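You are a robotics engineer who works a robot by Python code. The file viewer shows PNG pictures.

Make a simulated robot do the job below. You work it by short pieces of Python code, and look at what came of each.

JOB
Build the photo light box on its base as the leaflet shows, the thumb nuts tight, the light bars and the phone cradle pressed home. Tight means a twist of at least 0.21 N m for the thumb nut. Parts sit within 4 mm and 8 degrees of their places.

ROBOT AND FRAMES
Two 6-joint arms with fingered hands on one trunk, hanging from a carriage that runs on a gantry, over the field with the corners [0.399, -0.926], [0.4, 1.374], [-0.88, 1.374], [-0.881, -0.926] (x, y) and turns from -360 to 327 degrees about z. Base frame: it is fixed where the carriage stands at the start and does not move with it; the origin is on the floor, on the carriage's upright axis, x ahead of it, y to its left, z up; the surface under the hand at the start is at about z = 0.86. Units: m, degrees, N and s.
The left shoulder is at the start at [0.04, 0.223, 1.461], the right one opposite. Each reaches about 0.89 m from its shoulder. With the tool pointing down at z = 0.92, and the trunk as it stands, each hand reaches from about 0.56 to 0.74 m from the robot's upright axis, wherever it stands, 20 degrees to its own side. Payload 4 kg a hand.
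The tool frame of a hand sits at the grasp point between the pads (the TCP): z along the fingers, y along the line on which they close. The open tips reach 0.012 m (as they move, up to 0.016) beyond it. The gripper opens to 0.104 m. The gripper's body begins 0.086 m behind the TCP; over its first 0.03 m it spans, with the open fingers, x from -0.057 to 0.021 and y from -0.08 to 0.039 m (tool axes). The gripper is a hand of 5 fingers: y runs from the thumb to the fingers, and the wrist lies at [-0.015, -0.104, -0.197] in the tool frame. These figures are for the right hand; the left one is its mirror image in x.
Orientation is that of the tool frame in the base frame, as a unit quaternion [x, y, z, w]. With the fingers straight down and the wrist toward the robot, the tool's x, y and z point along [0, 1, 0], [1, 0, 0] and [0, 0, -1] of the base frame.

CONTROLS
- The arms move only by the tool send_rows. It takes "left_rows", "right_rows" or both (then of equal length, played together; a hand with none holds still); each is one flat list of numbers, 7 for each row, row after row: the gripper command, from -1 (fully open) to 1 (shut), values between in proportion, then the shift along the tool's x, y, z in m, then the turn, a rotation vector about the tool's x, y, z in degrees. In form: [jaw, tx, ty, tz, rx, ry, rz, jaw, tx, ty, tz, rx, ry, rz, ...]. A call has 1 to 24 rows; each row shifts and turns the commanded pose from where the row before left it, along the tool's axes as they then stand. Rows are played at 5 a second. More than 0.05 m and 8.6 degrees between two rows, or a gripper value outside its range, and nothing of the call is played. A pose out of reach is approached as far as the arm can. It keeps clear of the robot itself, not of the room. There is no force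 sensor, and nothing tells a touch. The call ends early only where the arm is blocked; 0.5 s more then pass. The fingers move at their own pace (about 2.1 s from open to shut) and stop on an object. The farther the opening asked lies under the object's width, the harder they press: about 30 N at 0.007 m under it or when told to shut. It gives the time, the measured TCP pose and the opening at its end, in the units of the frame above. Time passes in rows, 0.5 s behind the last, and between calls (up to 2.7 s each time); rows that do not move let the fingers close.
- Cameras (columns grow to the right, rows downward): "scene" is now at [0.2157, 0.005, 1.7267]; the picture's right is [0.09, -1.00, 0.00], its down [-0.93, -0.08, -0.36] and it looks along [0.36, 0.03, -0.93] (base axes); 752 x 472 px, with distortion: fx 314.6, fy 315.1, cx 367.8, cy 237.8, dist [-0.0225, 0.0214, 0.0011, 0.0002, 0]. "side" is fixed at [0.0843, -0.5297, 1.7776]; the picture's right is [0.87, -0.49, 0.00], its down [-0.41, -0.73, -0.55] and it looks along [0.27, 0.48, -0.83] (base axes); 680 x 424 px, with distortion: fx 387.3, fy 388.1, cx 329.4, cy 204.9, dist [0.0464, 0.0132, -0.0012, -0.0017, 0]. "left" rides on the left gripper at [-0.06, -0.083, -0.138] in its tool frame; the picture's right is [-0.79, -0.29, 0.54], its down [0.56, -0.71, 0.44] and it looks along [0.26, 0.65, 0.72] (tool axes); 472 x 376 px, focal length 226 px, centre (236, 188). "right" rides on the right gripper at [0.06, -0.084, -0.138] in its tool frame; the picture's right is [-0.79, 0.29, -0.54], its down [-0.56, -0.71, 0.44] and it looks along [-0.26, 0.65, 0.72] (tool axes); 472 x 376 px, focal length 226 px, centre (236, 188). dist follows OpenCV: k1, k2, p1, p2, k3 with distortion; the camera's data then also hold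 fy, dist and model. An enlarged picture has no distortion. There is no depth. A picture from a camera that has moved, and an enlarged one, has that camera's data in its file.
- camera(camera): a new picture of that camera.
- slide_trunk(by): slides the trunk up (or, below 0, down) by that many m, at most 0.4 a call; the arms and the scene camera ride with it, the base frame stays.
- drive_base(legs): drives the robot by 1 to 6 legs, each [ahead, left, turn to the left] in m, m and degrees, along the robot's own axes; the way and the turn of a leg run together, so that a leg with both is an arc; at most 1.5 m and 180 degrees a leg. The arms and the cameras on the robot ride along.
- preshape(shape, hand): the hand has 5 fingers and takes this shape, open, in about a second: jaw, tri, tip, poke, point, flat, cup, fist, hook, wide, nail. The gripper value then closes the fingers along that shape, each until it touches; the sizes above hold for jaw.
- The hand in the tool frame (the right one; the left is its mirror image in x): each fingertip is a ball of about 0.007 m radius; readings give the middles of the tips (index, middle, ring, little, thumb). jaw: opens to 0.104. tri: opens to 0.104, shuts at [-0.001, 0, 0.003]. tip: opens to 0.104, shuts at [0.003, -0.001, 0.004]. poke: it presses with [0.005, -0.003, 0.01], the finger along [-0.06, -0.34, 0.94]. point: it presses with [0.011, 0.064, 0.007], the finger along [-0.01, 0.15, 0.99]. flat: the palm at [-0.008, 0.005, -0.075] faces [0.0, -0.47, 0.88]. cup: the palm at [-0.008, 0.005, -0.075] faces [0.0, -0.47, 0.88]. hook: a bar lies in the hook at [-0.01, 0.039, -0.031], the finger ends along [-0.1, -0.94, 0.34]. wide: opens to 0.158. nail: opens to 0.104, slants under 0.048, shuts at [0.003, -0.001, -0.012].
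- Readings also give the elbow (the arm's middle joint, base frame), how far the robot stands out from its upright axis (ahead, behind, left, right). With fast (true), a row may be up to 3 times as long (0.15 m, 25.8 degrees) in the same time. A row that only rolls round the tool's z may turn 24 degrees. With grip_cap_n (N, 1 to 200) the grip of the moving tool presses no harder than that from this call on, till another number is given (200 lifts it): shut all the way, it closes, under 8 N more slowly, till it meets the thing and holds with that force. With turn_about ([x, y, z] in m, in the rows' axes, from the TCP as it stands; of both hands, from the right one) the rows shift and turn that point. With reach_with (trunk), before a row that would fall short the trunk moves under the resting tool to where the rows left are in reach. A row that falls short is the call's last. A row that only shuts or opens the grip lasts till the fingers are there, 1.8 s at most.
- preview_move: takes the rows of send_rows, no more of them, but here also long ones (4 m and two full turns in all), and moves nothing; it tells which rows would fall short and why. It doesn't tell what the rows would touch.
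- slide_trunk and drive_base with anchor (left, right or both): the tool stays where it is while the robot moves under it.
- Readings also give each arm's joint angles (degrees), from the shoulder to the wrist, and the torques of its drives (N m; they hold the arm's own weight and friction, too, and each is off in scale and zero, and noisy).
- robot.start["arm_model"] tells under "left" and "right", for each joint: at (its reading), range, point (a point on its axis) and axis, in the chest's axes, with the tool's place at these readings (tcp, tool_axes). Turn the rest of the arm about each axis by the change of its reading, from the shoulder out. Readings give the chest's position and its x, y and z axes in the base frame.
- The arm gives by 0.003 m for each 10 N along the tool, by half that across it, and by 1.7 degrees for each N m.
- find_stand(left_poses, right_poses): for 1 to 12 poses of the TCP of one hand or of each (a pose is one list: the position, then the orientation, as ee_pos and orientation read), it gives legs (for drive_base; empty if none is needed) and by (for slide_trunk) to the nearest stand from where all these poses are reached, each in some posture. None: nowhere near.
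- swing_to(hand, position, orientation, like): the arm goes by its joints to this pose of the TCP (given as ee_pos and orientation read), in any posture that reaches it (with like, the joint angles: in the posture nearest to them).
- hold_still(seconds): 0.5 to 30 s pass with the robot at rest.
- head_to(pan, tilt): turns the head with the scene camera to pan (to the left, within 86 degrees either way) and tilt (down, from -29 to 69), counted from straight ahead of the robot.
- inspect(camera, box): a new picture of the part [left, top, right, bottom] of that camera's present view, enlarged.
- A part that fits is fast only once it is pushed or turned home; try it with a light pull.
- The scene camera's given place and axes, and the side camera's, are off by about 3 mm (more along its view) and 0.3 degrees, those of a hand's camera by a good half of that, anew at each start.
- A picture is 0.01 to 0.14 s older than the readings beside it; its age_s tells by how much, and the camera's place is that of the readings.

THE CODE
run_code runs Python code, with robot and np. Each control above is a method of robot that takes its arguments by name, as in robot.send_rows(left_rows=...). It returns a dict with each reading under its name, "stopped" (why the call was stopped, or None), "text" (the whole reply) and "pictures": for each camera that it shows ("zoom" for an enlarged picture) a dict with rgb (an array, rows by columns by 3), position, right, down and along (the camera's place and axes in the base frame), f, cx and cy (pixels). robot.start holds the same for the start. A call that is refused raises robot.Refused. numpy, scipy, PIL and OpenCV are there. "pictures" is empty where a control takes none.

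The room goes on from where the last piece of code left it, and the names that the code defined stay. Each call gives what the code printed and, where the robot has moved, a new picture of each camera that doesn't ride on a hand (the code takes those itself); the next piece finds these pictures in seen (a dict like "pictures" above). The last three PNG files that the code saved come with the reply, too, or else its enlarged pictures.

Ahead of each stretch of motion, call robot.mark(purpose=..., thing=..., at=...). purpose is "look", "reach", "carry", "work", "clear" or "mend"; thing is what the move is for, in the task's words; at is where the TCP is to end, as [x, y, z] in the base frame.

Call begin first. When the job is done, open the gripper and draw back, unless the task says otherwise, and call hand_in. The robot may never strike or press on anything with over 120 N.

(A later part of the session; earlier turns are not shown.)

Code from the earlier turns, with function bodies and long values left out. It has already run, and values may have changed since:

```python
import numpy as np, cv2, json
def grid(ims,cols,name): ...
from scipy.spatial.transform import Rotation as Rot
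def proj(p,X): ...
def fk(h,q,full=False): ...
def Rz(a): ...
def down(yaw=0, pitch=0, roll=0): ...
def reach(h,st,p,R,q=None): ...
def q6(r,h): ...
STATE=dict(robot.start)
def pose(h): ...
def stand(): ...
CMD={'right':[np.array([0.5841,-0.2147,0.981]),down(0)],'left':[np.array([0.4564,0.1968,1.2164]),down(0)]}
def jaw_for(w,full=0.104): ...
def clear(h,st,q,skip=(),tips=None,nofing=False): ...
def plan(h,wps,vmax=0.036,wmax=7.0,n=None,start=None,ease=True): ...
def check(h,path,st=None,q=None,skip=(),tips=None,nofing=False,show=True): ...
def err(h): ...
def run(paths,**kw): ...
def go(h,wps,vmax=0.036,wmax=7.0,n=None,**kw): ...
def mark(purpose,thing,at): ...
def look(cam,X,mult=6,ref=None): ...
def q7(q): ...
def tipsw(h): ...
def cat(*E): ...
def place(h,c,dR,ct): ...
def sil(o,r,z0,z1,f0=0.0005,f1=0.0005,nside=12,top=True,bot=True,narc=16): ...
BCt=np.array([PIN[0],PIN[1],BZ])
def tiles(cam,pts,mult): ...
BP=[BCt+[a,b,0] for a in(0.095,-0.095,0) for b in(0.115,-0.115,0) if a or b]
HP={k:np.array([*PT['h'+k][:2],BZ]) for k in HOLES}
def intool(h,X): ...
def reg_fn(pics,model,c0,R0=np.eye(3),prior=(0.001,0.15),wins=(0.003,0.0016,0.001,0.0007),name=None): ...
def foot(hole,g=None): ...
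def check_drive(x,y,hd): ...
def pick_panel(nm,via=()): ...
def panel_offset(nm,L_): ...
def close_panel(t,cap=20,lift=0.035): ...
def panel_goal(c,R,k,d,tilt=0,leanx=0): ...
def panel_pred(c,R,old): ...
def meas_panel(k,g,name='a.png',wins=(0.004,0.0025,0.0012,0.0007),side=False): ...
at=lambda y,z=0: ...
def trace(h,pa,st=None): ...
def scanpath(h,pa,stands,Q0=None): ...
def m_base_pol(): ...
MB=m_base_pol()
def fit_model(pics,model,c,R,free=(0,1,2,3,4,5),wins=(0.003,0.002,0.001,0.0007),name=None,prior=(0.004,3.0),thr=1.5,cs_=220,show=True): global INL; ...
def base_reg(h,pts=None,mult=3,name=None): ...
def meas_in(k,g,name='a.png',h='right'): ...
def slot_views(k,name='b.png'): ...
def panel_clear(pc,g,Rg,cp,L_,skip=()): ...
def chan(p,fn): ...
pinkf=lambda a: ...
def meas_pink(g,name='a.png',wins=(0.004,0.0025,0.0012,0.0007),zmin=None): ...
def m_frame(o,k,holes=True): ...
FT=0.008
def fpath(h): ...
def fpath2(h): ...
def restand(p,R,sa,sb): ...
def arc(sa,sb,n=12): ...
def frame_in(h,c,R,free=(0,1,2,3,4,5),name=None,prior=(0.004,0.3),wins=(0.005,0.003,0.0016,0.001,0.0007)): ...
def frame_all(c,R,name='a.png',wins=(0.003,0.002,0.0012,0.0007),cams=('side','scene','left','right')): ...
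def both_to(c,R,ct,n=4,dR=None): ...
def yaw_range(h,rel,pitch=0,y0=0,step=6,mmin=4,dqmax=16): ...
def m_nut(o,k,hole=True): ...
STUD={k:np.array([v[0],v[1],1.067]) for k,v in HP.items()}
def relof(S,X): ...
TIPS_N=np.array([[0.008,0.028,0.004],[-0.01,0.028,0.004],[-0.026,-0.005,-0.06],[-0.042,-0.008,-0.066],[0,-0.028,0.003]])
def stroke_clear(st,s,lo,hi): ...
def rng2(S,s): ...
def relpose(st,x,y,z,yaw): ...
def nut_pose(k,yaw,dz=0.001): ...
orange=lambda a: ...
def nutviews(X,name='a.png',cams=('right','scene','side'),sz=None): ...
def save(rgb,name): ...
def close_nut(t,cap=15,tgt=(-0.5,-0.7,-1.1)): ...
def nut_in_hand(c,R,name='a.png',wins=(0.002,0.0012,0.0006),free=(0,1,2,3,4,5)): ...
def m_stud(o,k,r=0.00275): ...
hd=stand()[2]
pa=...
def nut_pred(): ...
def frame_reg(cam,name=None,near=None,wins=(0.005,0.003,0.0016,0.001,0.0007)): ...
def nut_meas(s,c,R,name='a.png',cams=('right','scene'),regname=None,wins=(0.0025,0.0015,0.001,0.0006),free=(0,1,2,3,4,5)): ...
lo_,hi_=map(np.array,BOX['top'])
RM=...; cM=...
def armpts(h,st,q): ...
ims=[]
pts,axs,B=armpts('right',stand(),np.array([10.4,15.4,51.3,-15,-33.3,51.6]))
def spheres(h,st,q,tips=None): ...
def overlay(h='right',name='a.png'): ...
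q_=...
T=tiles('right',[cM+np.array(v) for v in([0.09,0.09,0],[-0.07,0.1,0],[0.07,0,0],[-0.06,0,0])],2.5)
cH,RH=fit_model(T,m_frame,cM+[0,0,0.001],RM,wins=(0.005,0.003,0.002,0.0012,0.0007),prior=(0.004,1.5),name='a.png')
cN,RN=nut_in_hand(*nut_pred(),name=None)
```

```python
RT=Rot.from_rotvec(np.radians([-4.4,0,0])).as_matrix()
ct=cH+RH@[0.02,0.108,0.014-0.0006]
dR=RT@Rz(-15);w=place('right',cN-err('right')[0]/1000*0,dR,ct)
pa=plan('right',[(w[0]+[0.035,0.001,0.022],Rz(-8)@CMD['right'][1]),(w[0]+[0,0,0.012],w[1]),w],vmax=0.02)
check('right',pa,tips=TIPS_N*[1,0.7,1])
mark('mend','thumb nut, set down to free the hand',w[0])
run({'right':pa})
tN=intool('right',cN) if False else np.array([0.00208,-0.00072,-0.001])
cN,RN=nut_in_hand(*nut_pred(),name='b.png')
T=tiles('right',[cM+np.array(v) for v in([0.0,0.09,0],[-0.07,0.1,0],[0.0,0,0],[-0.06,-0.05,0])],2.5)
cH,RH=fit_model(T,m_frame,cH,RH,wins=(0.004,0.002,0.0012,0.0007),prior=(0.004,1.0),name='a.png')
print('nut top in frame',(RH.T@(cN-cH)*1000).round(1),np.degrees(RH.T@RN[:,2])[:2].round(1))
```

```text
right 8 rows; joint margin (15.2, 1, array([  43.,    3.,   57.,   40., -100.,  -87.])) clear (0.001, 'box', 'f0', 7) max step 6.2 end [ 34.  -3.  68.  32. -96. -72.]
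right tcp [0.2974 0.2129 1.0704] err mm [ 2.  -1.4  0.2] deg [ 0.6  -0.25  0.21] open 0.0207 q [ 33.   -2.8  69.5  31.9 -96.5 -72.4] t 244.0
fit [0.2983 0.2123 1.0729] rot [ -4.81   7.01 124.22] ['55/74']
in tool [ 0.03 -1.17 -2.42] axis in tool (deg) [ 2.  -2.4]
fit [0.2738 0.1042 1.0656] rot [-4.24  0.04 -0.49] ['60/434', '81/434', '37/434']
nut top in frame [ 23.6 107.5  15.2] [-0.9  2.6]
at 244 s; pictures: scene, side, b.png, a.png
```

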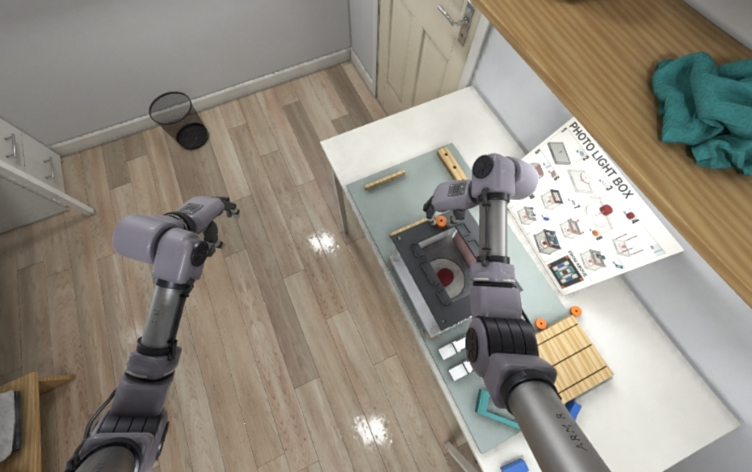

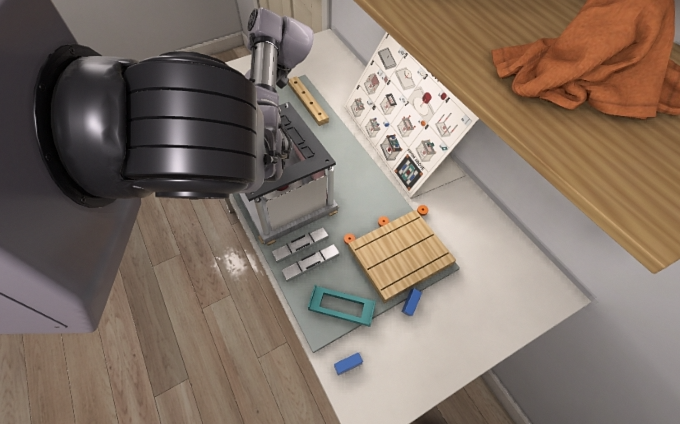

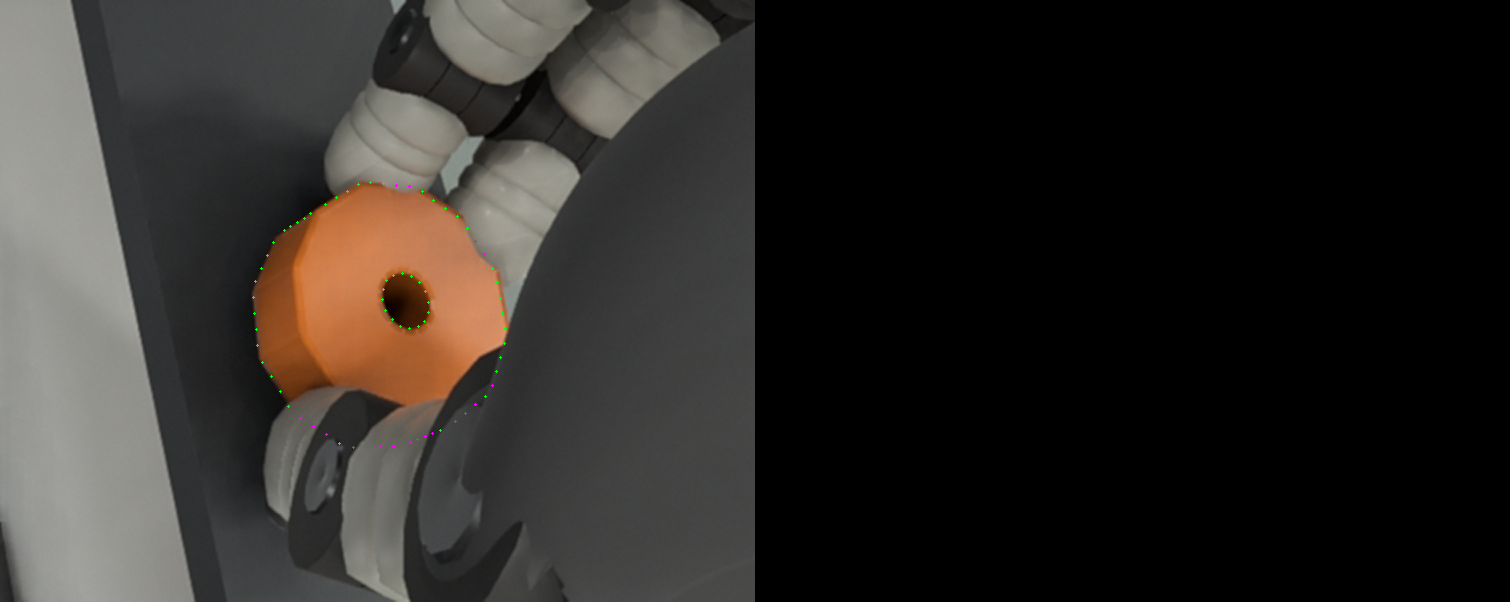

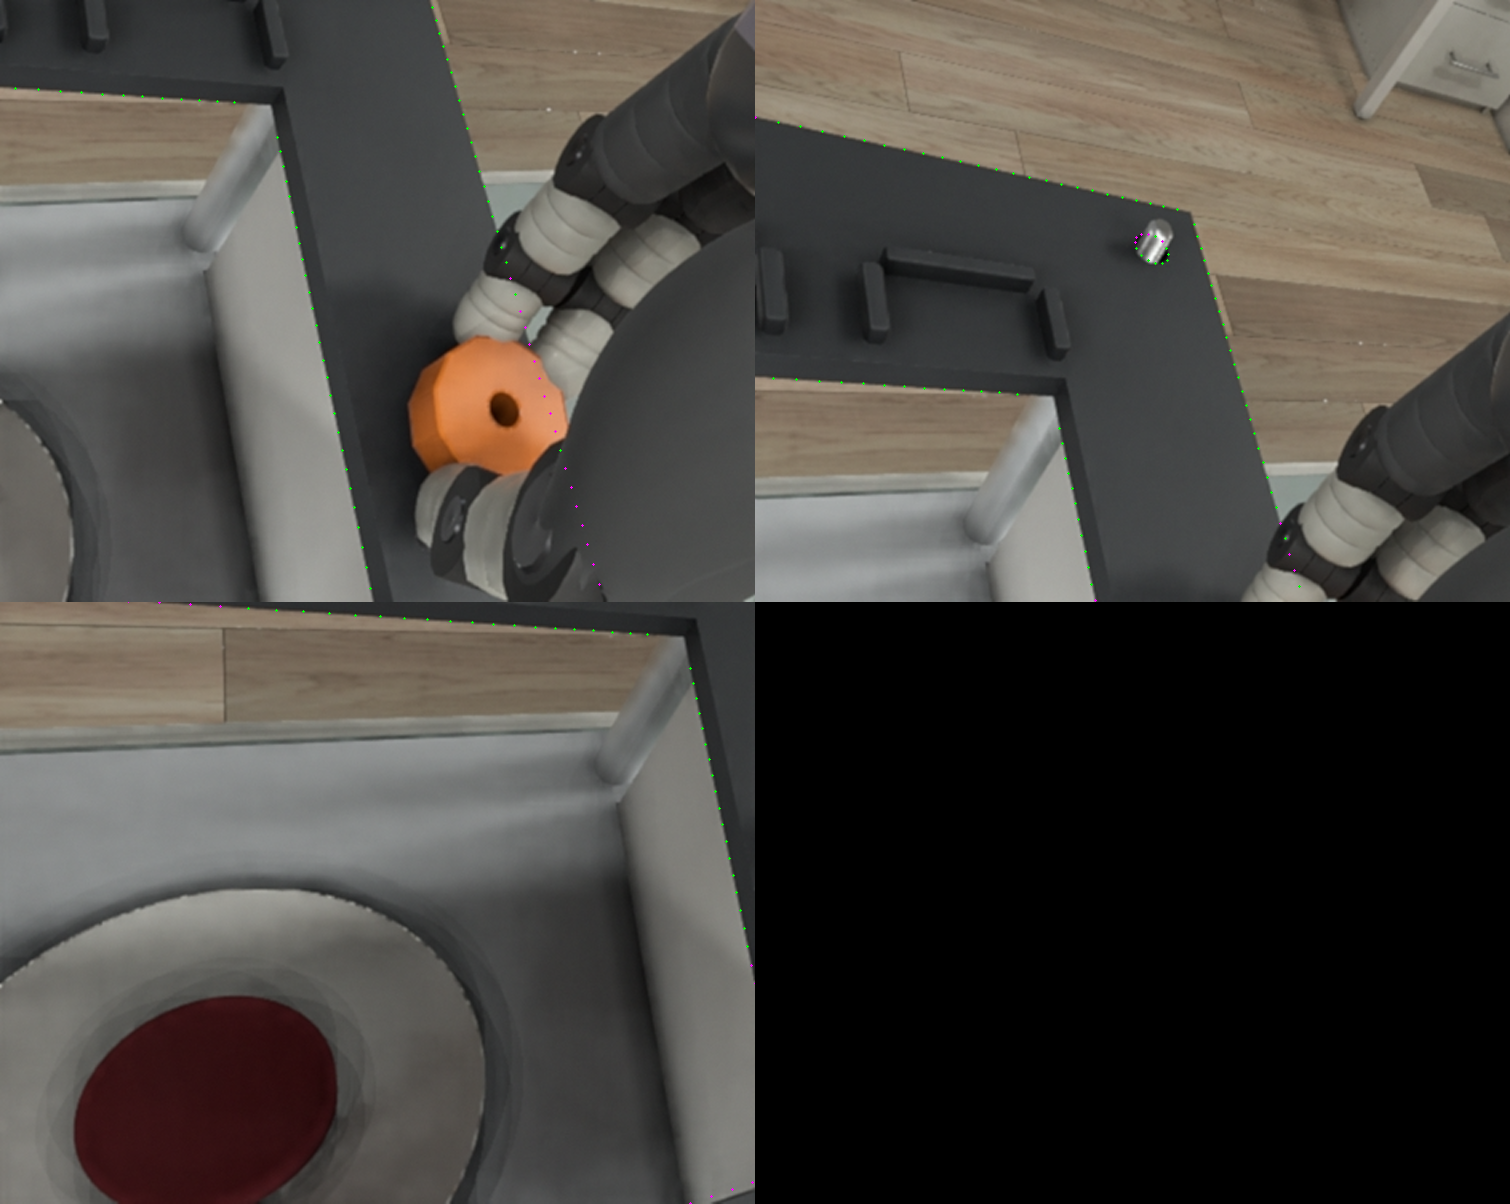

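```python
p0,R0_=CMD['right'][0].copy(),CMD['right'][1].copy();jn=jaw_for(0.042);jf=jaw_for(0.066)
cTrue=np.array([0.2728,0.1048,1.0662]);RM=Rot.from_rotvec(np.radians([-4.35,0,-0.5])).as_matrix()
gF=cTrue+RM@[0.001,-0.1075,-0.0005];RgF=RM@down(90)
ra=[(p0+[0,0,0.001],R0_,jaw_for(0.034)),(p0+[0,0,0.001],R0_,jn)]
rb=plan('right',[(p0+[0,0,0.028],R0_,jn),(np.array([0.285,0.12,1.108]),RT@down(120),jaw_for(0.055)),(gF+[0,0.003,0.034],RgF,jf),(gF+[0,0.001,0.018],RgF,jf)],start=ra[-1],vmax=0.03)
check('right',ra+rb,tips=TIPS_N,nofing=True);print(reach('right',stand(),gF,RgF))
mark('mend','top frame',gF)
run({'right':ra+rb})
def frame_h(c,R,name='a.png',wins=(0.004,0.002,0.0012,0.0007)):
    T=tiles('right',[c+np.array(v) for v in([-0.07,-0.1,0],[-0.07,0.1,0],[0.0,0,0],[0.05,0.08,0],[0,-0.11,0])],2.3)
    return fit_model(T,m_frame,c,R,wins=wins,prior=(0.004,1.0),name=name)
cH,RH=frame_h(cH-[0,0.002,0],RH)
```

```text
right 17 rows; joint margin (13.0, 14, array([-12.,   4., 131.,  18., -89., -23.])) clear (0.062, 'shelf', 'wmotor', 5) max step 10.2 end [-13.   4. 129.  18. -87. -24.]
(17.268924205444634, array([-13.7433,   3.7734, 126.7311,  18.1901, -83.367 , -24.8107]))
right tcp [ 0.273  -0.0032  1.09  ] err mm [ 0.1 -1.8 -1.9] deg [ 0.45 -0.23  0.16] open 0.065 q [-13.4   4.8 129.5  19.  -85.6 -23.5] t 248.7
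fit [0.27   0.1022 1.0645] rot [-4.31  0.03 -0.33] ['112/434', '141/434', '138/434']
at 249 s; pictures: scene, side, a.png
```

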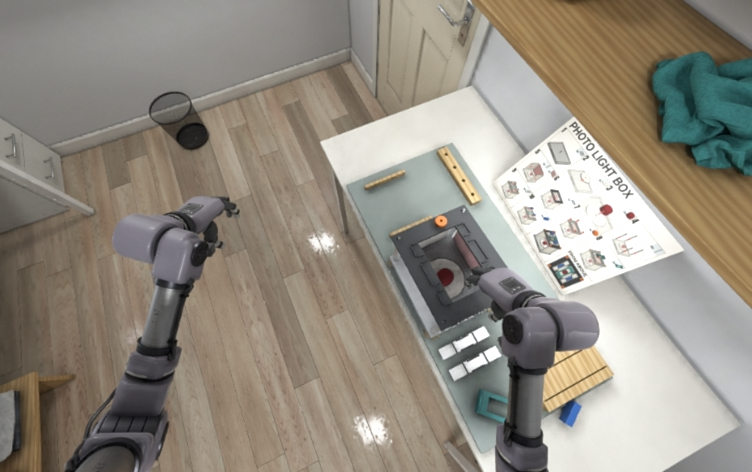

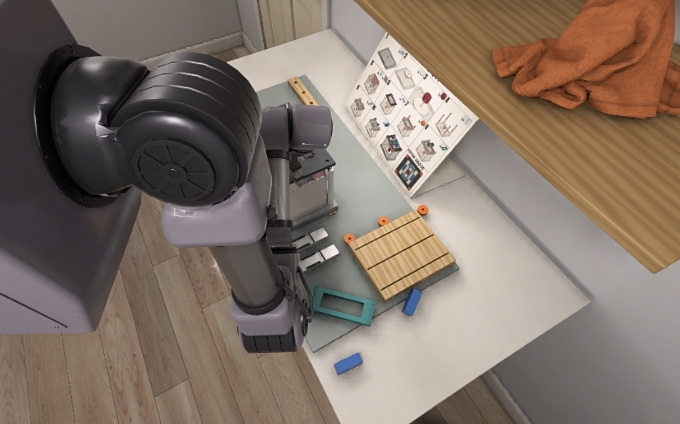

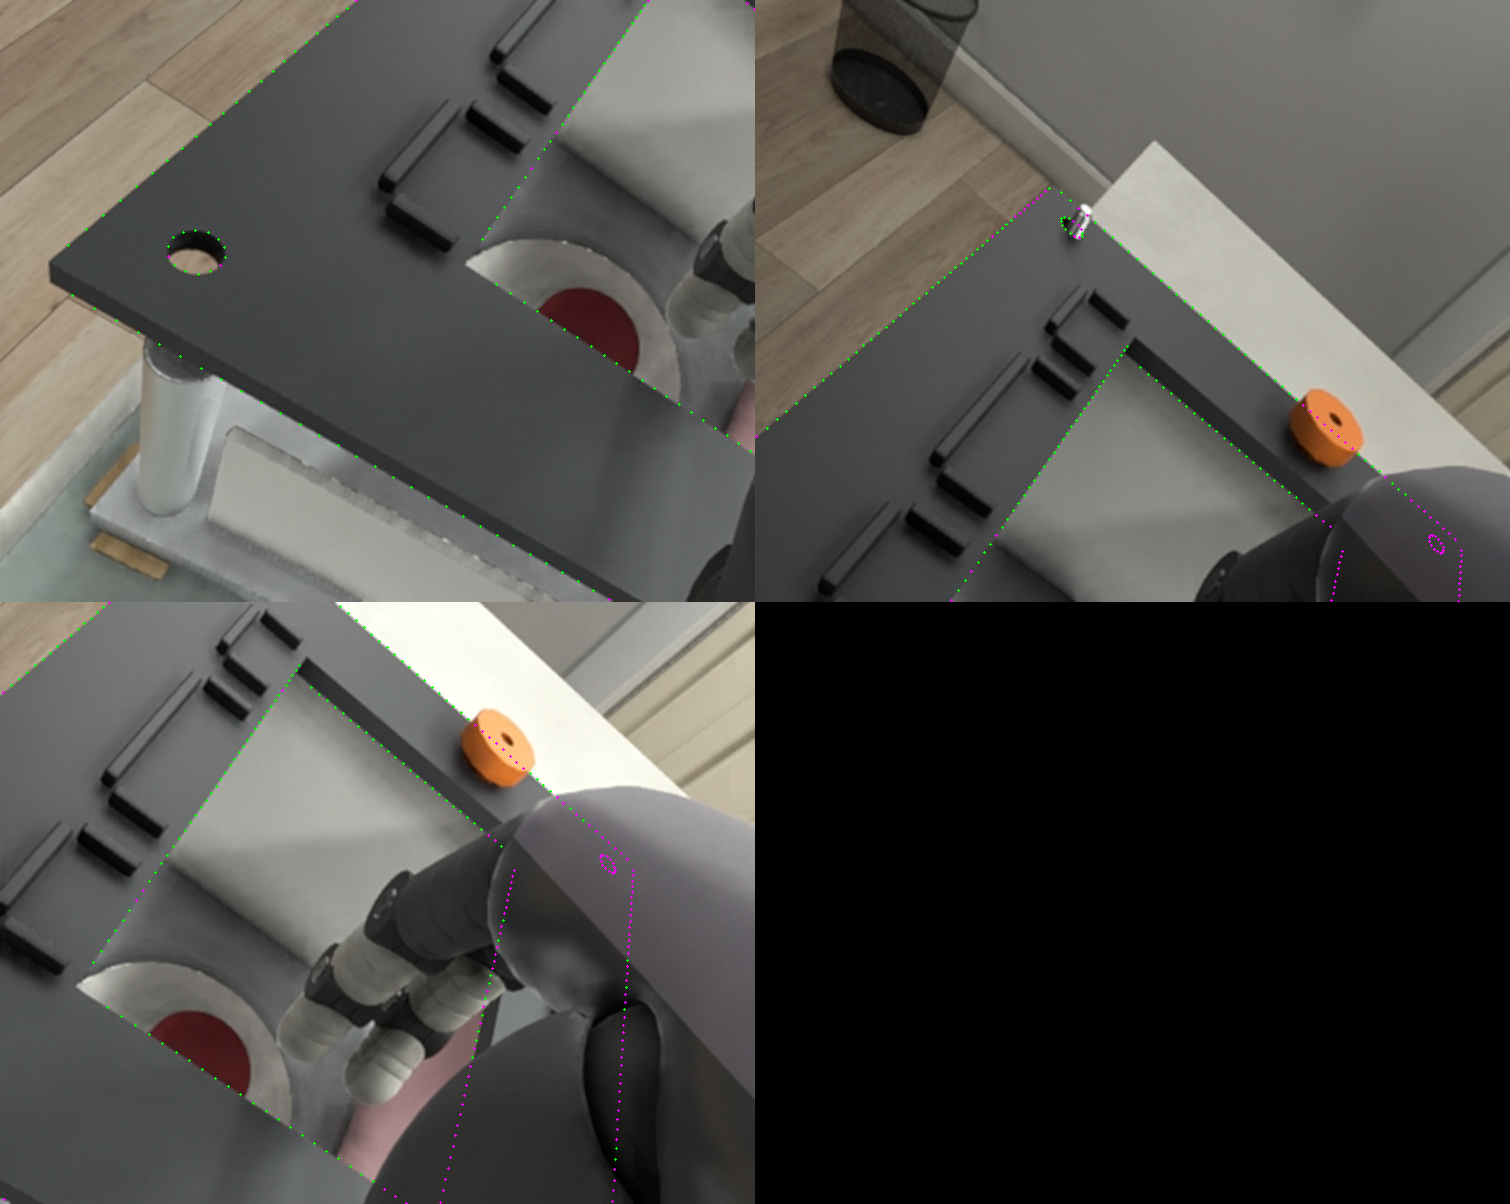

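```python
gF=cH+[0.0005,0.0008,0]+RH@[0.001,-0.1075,-0.001]+[0,0.0014,0.0015];RgF=RH@down(90)
go('right',[(gF,RgF)],n=3)
print(((tipsw('right')[[0,1,4]]-cH)@RH*1000).round(1))
t=(pose('right')[0]-cH)@RH*1000;print(t)
p1=gF+RH@np.array([0,-106.7-t[1],-1.0-t[2]])/1000
run({'right':[(p1,RgF,jaw_for(0.056)),(p1,RgF,jaw_for(0.048)),(p1,RgF,1.0),(p1,RgF,1.0)]},grip_cap_n=22)
print(((tipsw('right')[[0,1,4]]-cH)@RH*1000).round(1))
cH,RH=frame_h(cH,RH)
```

```text
right tcp [ 0.2728 -0.0048  1.0709] err mm [ 1.9 -2.  -2.1] deg [ 0.41 -0.27 -0.01] open 0.065 q [-14.6   4.5 126.9  18.9 -82.  -24.9] t 249.7
[[  -6.2  -67.9   -5.8]
 [  12.8  -67.    -5.2]
 [   4.1 -147.9   -5.3]]
[   3.4304 -107.2022   -1.6178]
right tcp [ 0.2727 -0.0049  1.0708] err mm [ 1.8 -2.6 -2.8] deg [ 0.41 -0.27 -0.01] open 0.0382 q [-14.7   4.5 126.9  18.9 -82.  -24.9] t 251.8
[[  -4.8  -78.5   -6.1]
 [  13.2  -79.    -6.1]
 [   3.2 -132.4   -3.7]]
fit [0.2718 0.1009 1.0665] rot [-4.17  0.05 -0.53] ['107/434', '169/434', '141/434', '68/434']
at 252 s; pictures: scene, side, a.png
```

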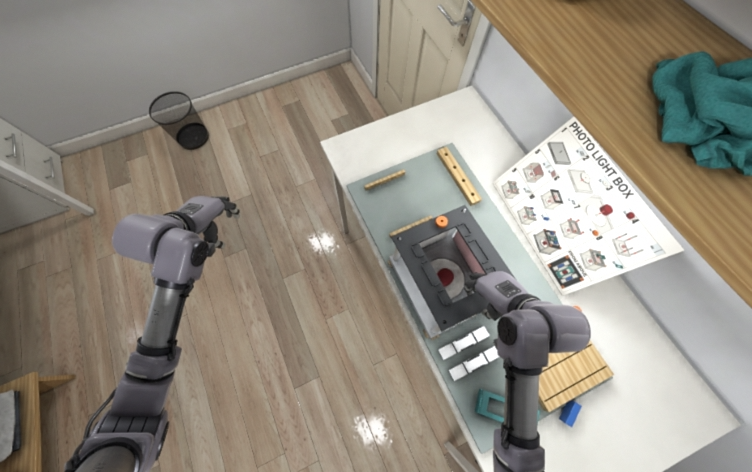

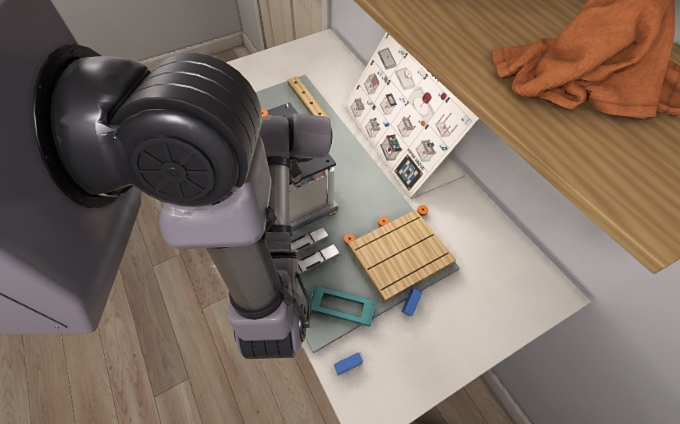

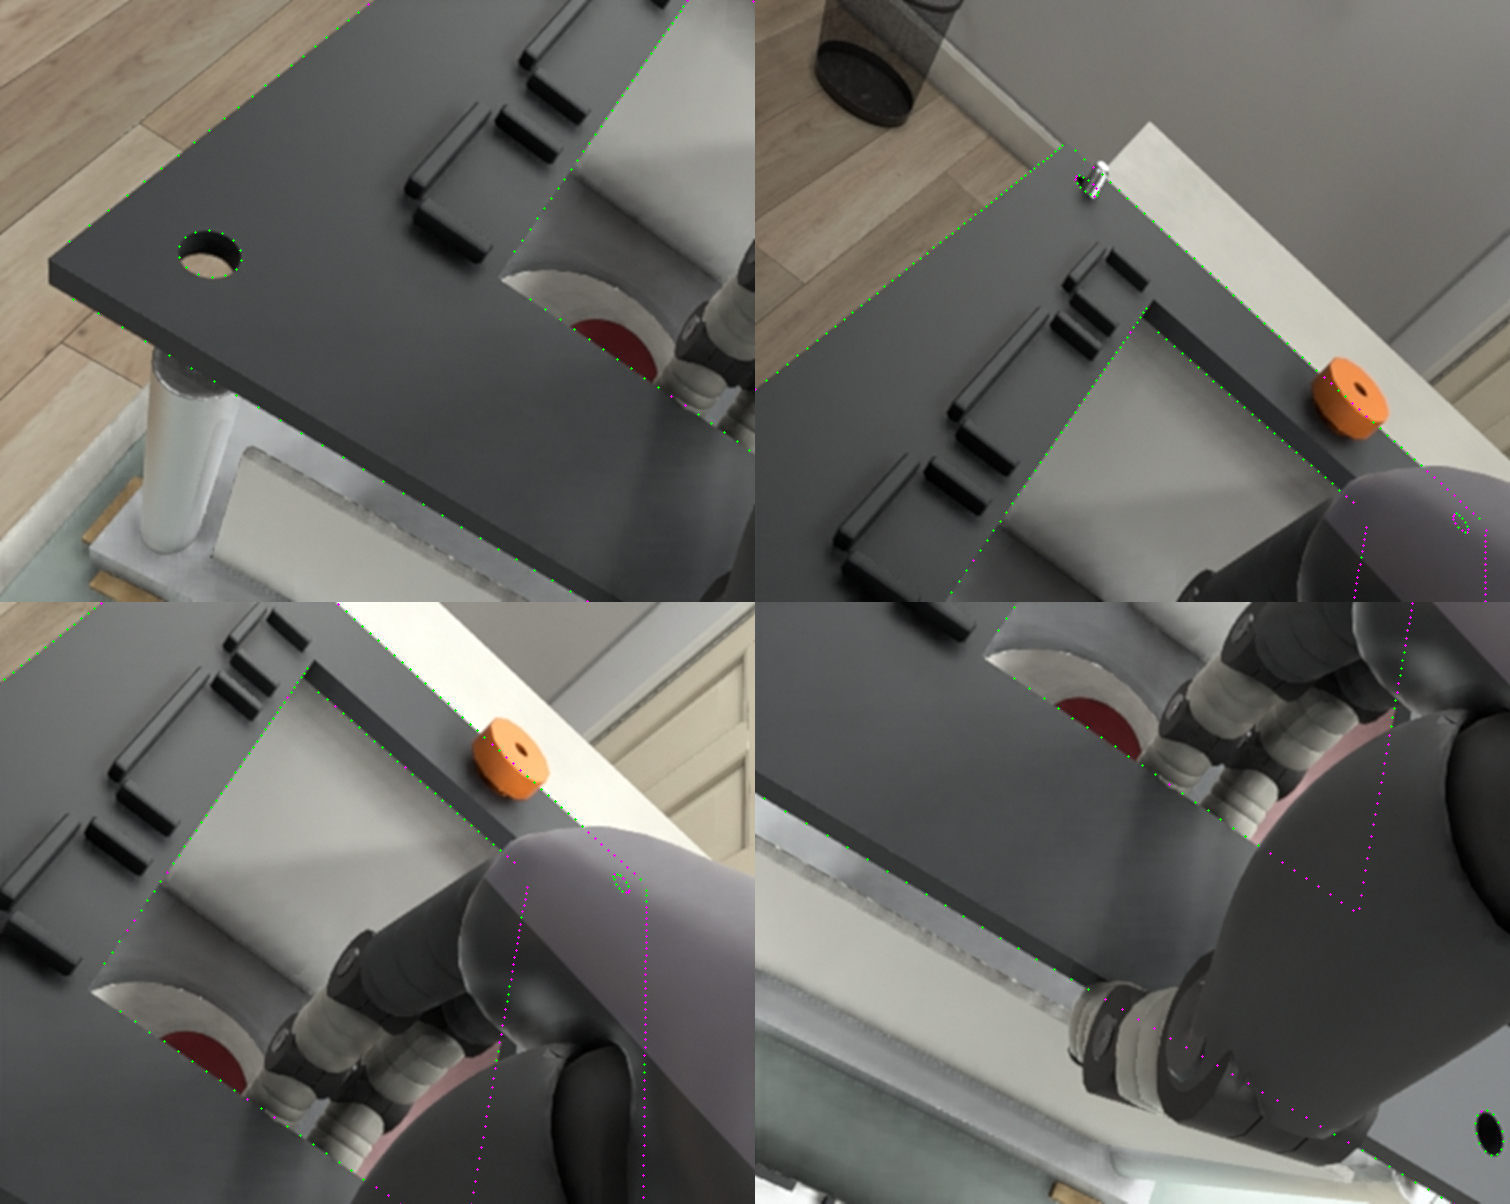

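```python
cT=np.array([0.2711,0.1049,1.0658]);RTm=Rot.from_rotvec(np.radians([-4.45,0,-0.45])).as_matrix()
hinge=cT+RTm@[0,0.115,-FT]
up=Rot.from_rotvec(np.radians([-0.85,0,0])).as_matrix()
w1_=place('right',hinge,up,hinge)
Rgoal=Rot.from_rotvec(np.radians([-5.3,0,0])).as_matrix();hg=np.array([BCt[0],BCt[1]+0.1147,1.0485])
w2_=place('right',hinge,Rgoal@RTm.T,hg)
go('right',[w1_,w2_],n=5)
cT=hg-Rgoal@[0,0.115,-FT];RTm=Rgoal
def m_posts(o,k):
    return cat(*[tuple(a+(np.array([hp[0],hp[1],0])-[BCt[0],BCt[1],BCt[2]]) if i==0 else a for i,a in enumerate(sil(o-(np.array([hp[0],hp[1],0])-BCt),0.008,0.899,1.0485,nside=40,top=True,bot=True,narc=10))) for hp in HP.values()])
print(BCt)
def scene_reg(name=None):
    f=reg_fn(tiles('scene',BP,6),lambda o,k:MB,BCt,wins=(0.003,0.0016,0.001,0.0007),prior=(0.001,0.02),name=name);print('  inl',INL);return f
def frame_true(c,R,name='a.png',wins=(0.003,0.002,0.0012,0.0007)):
    f=scene_reg()
    pics=tiles('side',[c+np.array(v) for v in([0.08,-0.09,0],)],6)+[f(p) for p in tiles('scene',[c+np.array(v) for v in([-0.03,-0.06,0],[-0.03,0.08,0],[0.06,0.1,0])],6)]
    c,R=fit_model(pics,m_frame,c,R,wins=wins,prior=(0.003,1),name=name)
    for k,p in HP.items():
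        v=np.array(p)[:2]-BCt[:2];print(k,((c+R@[v[0],v[1],-FT]-[p[0],p[1],1.067])*1000).round(1))
    return c,R
cT,RTm=frame_true(cT,RTm)
cH,RH=frame_h(cT+[0.0007,-0.0035,0],RTm,name='b.png')
```

```text
right tcp [ 0.2779 -0.0091  1.0746] err mm [ 1.2 -1.6 -1.9] deg [ 0.35 -0.49  0.13] open 0.0374 q [-14.4   6.2 127.5  19.8 -83.4 -24.2] t 253.2
[0.2761 0.0986 0.899 ]
  camera off by [ 0.1 -1.2 -2.7] [-0.   -0.02 -0.  ]
  inl 417
fit [0.2761 0.0993 1.0685] rot [-4.79 -0.06 -0.14] ['40/434', '191/434', '219/434']
FL [  0.3  -0.6 -15.9]
FR [-0.3  0.2  3.2]
NL [  0.3  -0.2 -16.2]
NR [-0.3  0.6  3. ]
fit [0.2772 0.0959 1.068 ] rot [-4.98 -0.03 -0.28] ['107/434', '163/434', '135/434', '61/434']
at 253 s; pictures: scene, side, a.png, b.png
```

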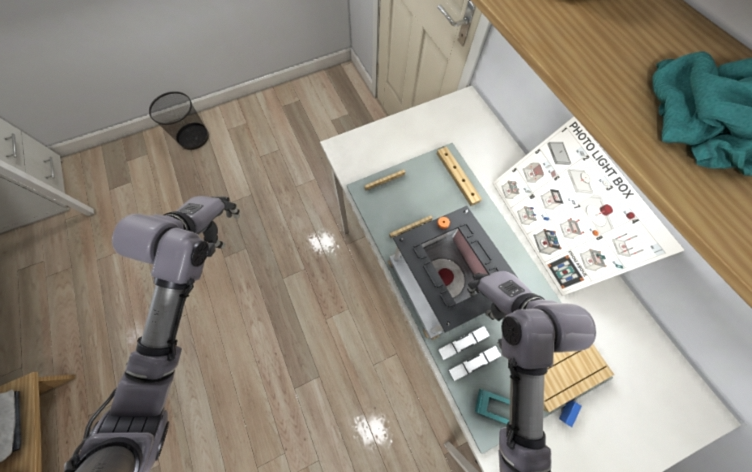

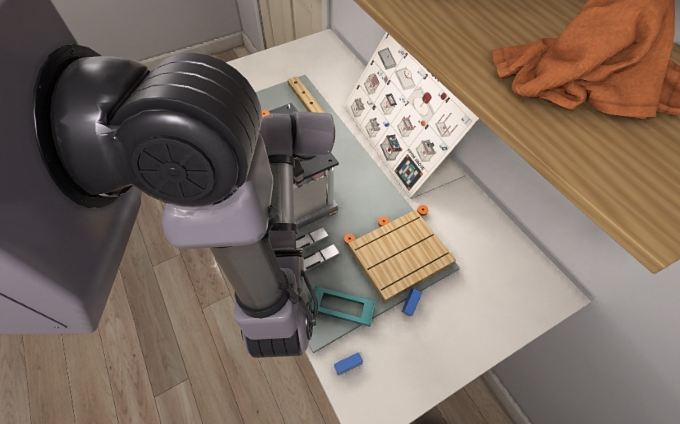

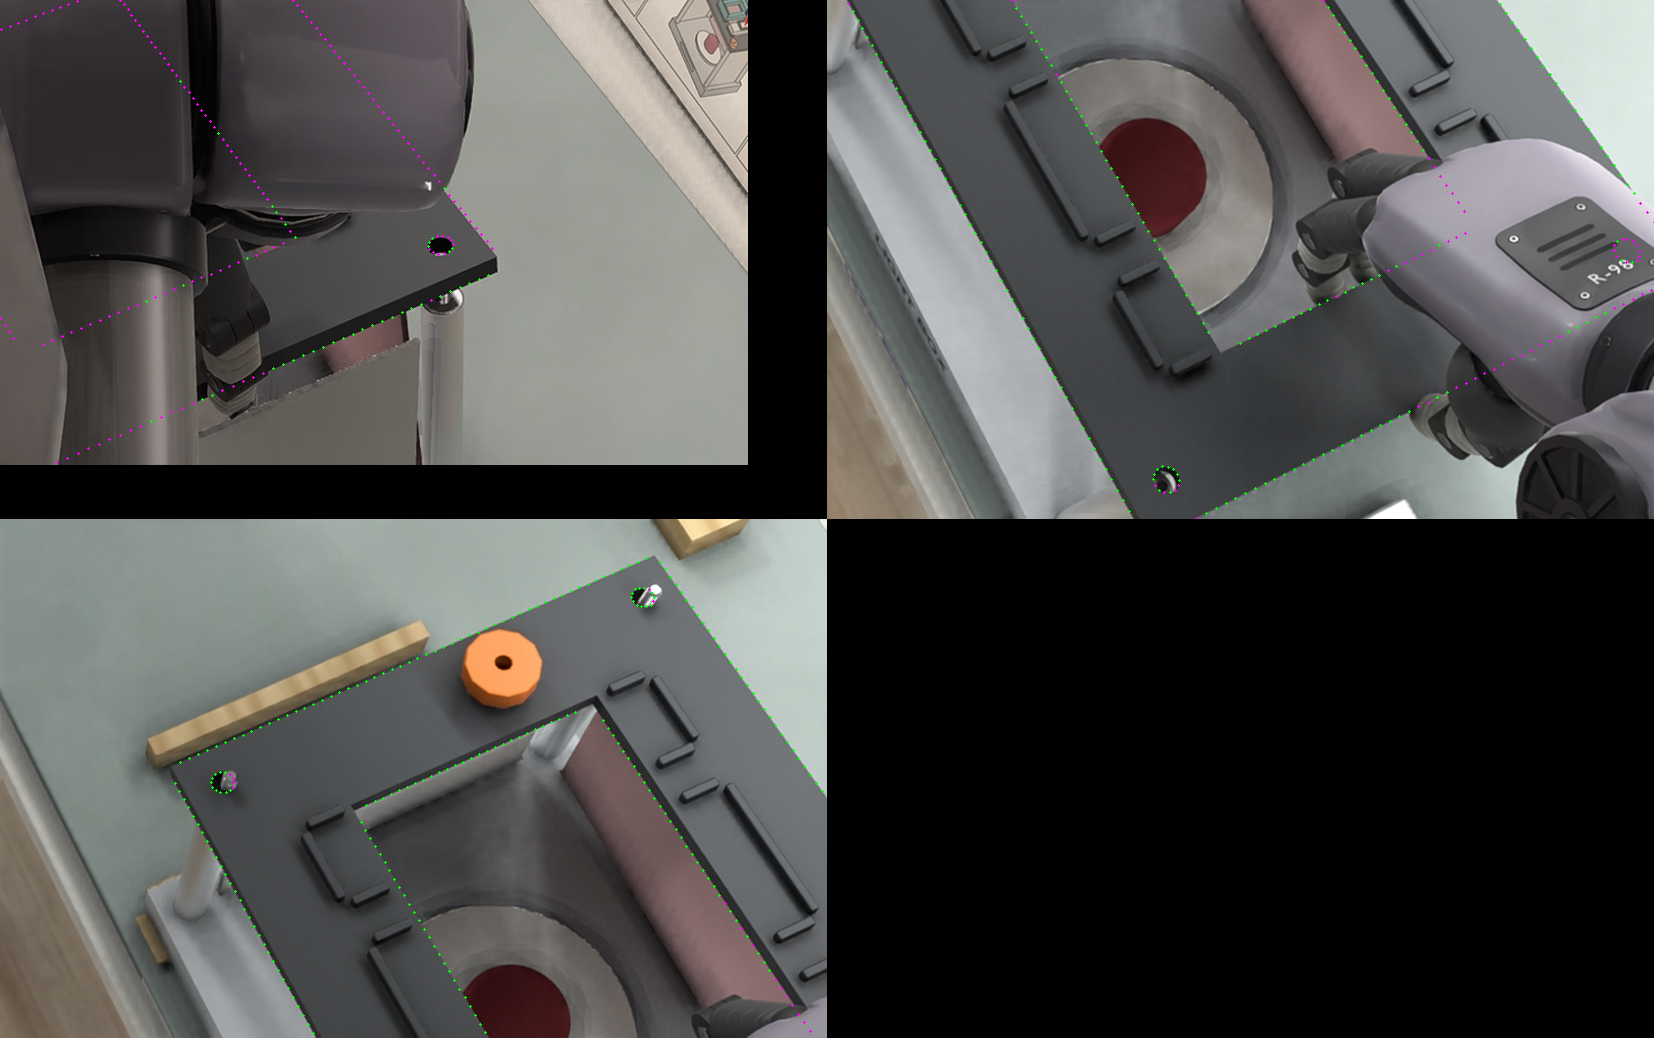

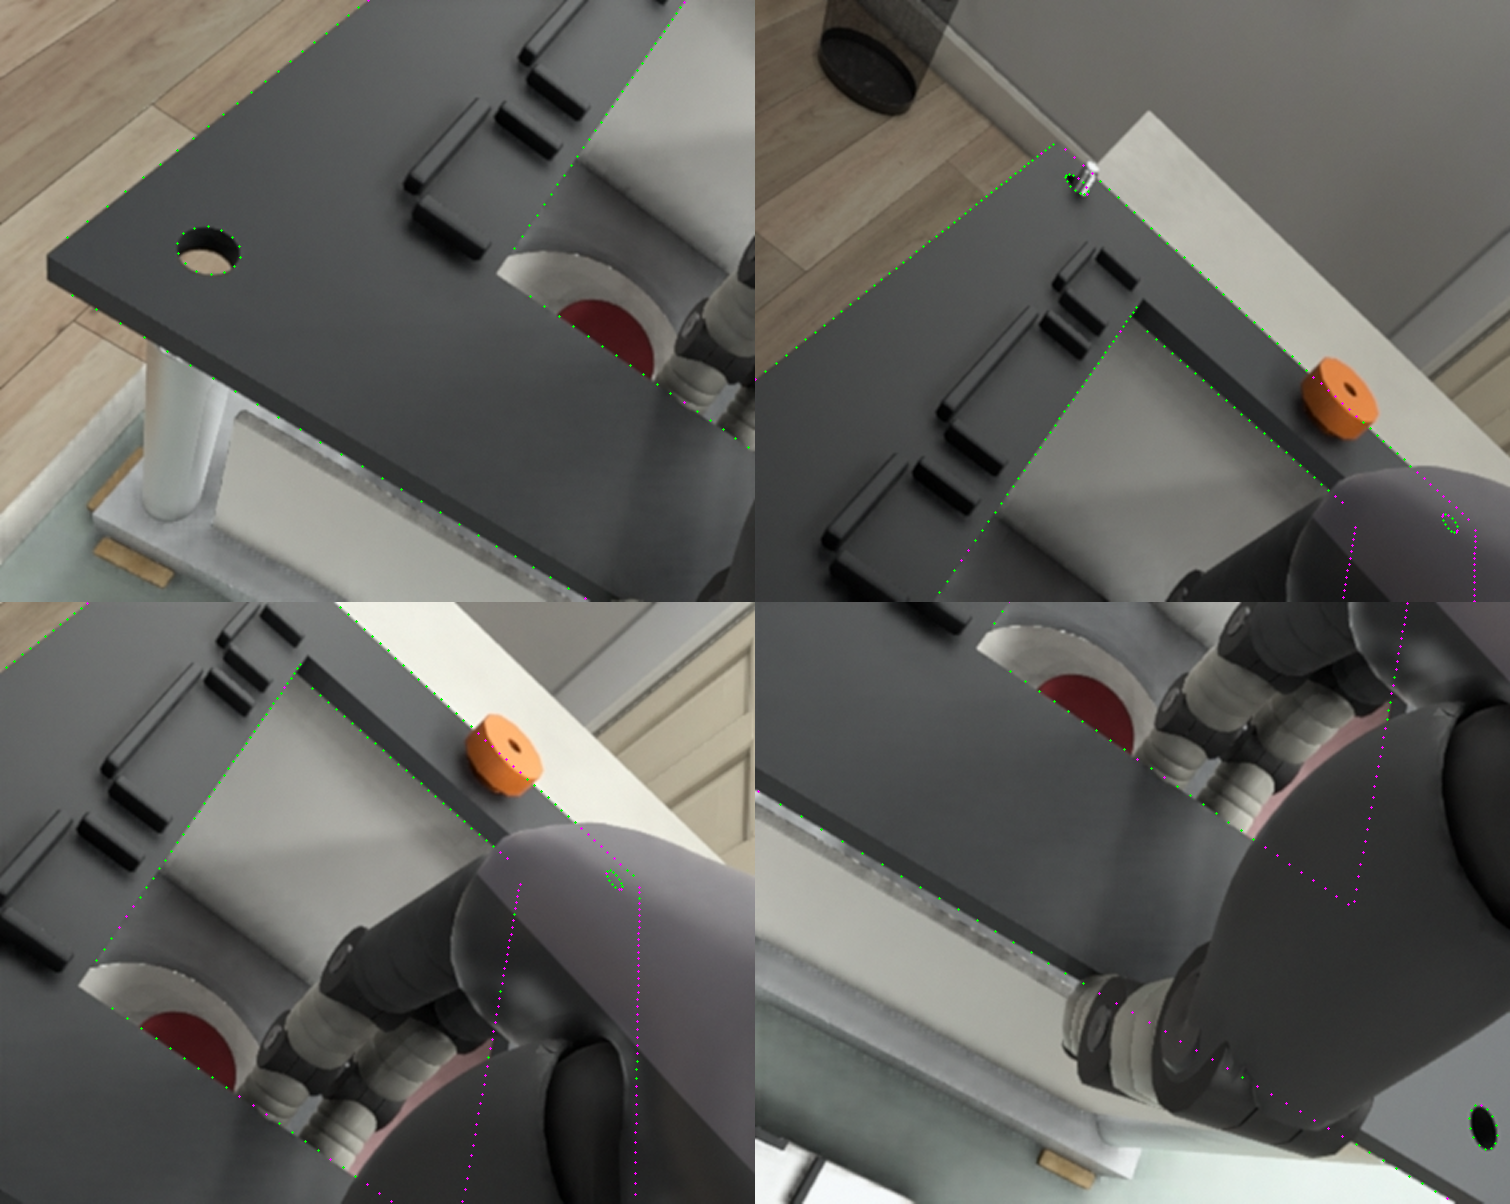

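```python
hinge=cT+RTm@[0,0.115,-FT];hg=np.array([BCt[0]+0.0001,BCt[1]+0.1147,hinge[2]])
Rg1=Rot.from_rotvec(np.radians([-3.0,0,0])).as_matrix()
go('right',[place('right',hinge,Rg1@RTm.T,hg)],n=4)
cT,RTm=frame_true(hg-Rg1@[0,0.115,-FT],Rg1)
```

```text
right tcp [ 0.2795 -0.0096  1.0686] err mm [ 2.3 -1.5 -1. ] deg [ 0.05 -0.31  0.2 ] open 0.0374 q [-15.7   7.8 126.7  21.8 -79.8 -24. ] t 254.5
  camera off by [-0.1 -1.1 -2.4] [-0.   -0.02 -0.  ]
  inl 426
fit [0.2776 0.0984 1.0652] rot [-3.2  -0.01  0.01] ['43/434', '187/434', '221/434']
FL [  1.4  -0.9 -16.2]
FR [ 1.4 -0.5 -3.3]
NL [  1.4  -0.9 -16.2]
NR [ 1.4 -0.6 -3.4]
at 254 s; pictures: scene, side, a.png
```

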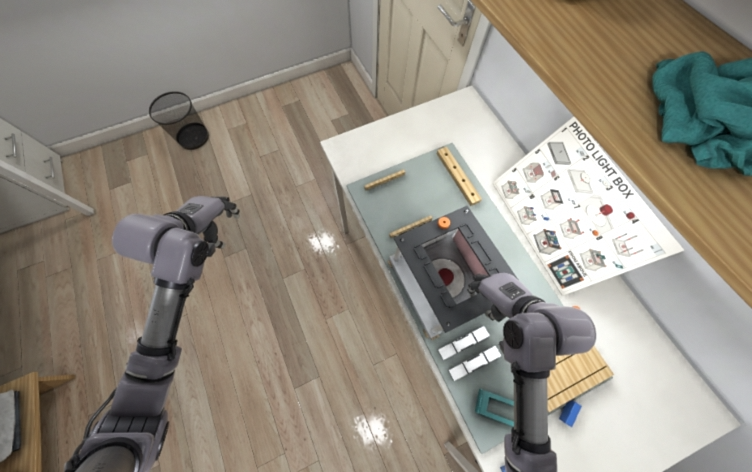

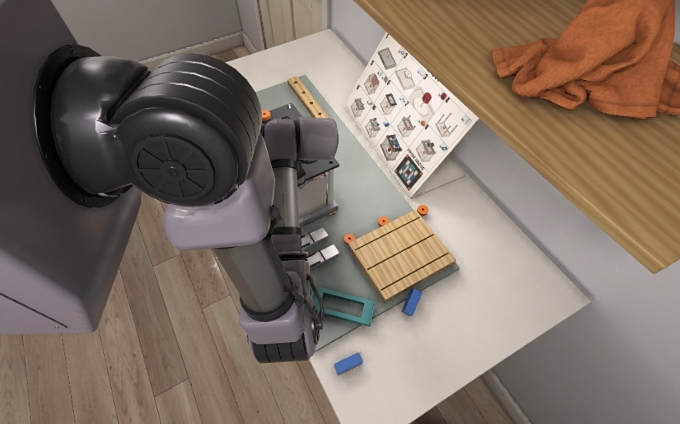

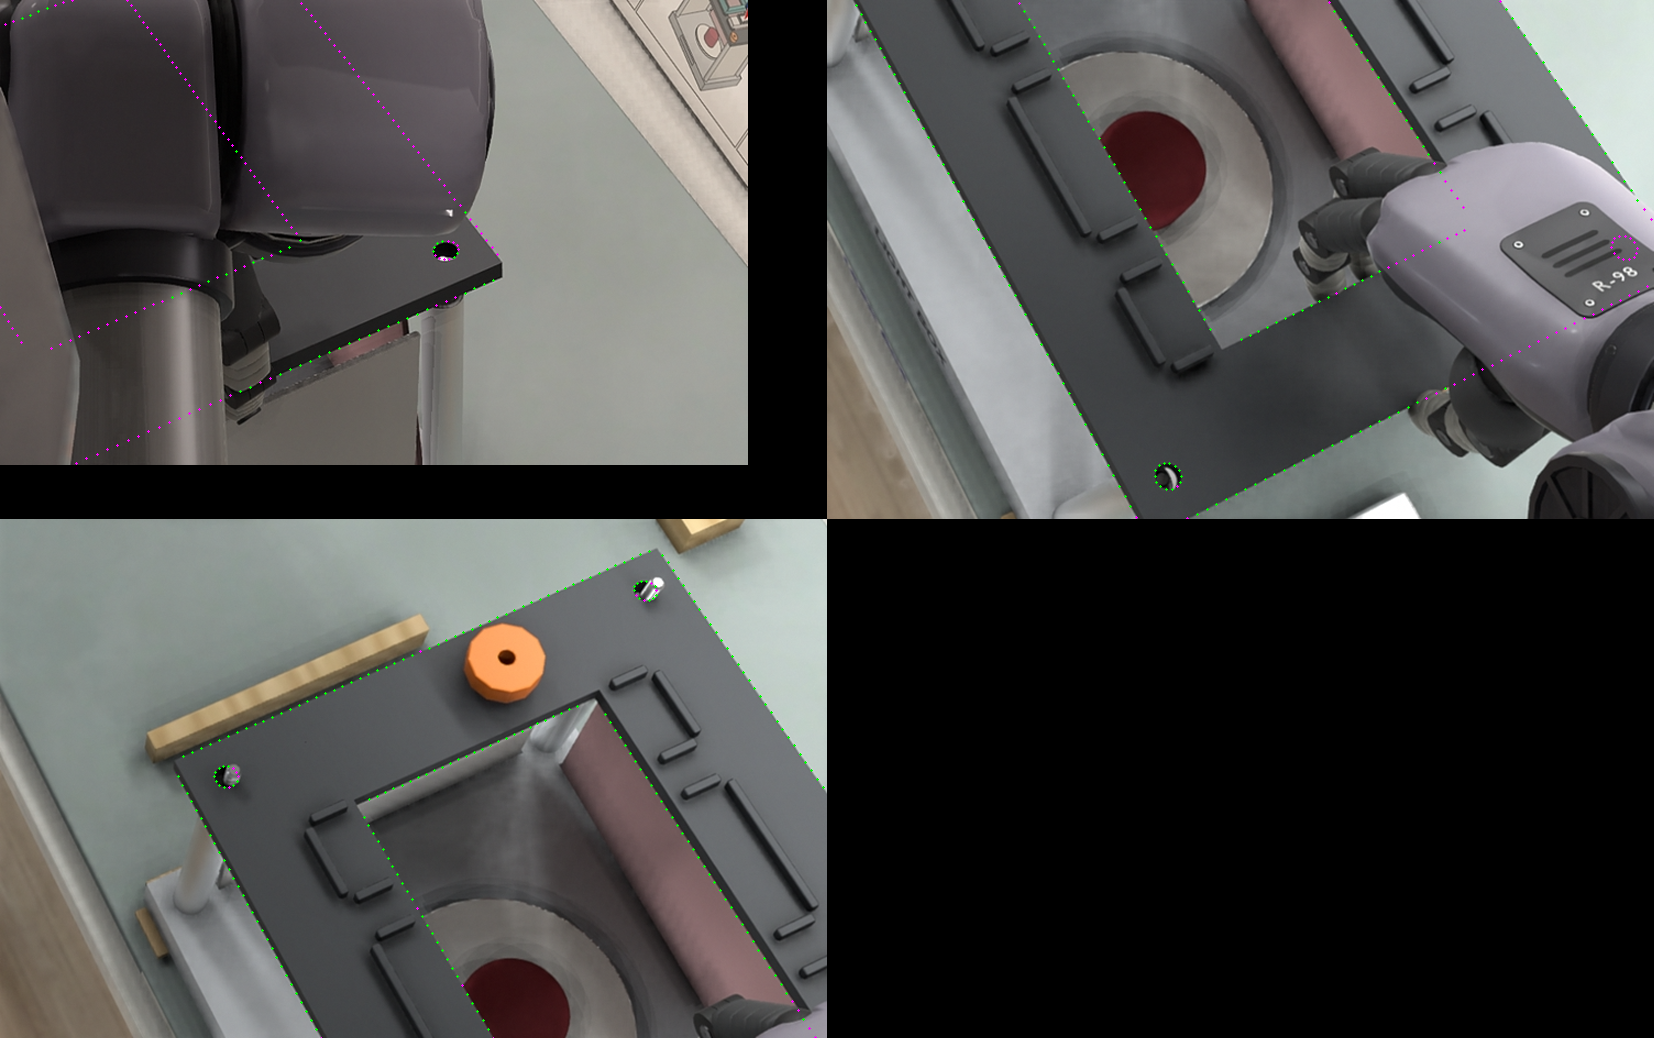

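```python
hinge=cT+RTm@[0,0.115,-FT];hg=np.array([BCt[0]-0.0005,BCt[1]+0.1151,hinge[2]-0.0018])
go('right',[place('right',hinge,RTm.T,hg)],n=5)
cT,RTm=frame_true(np.array([BCt[0],BCt[1],1.0575]),np.eye(3))
```

```text
right tcp [ 0.2777 -0.0091  1.0536] err mm [ 2.5 -1.3 -1.8] deg [ 0.05 -0.2   0.2 ] open 0.0374 q [-18.1   8.9 125.1  24.2 -72.9 -25.2] t 255.7
  camera off by [-0.2 -1.  -2.1] [-0.01 -0.02 -0.  ]
  inl 426
fit [0.2755 0.0993 1.0575] rot [ 0.23 -0.    0.21] ['35/434', '198/434', '228/434']
FL [ -1.1   1.  -17.1]
FR [ -0.2   1.  -18. ]
NL [ -1.1   0.3 -17.1]
NR [ -0.2   0.3 -18. ]
at 256 s; pictures: scene, side, a.png
```

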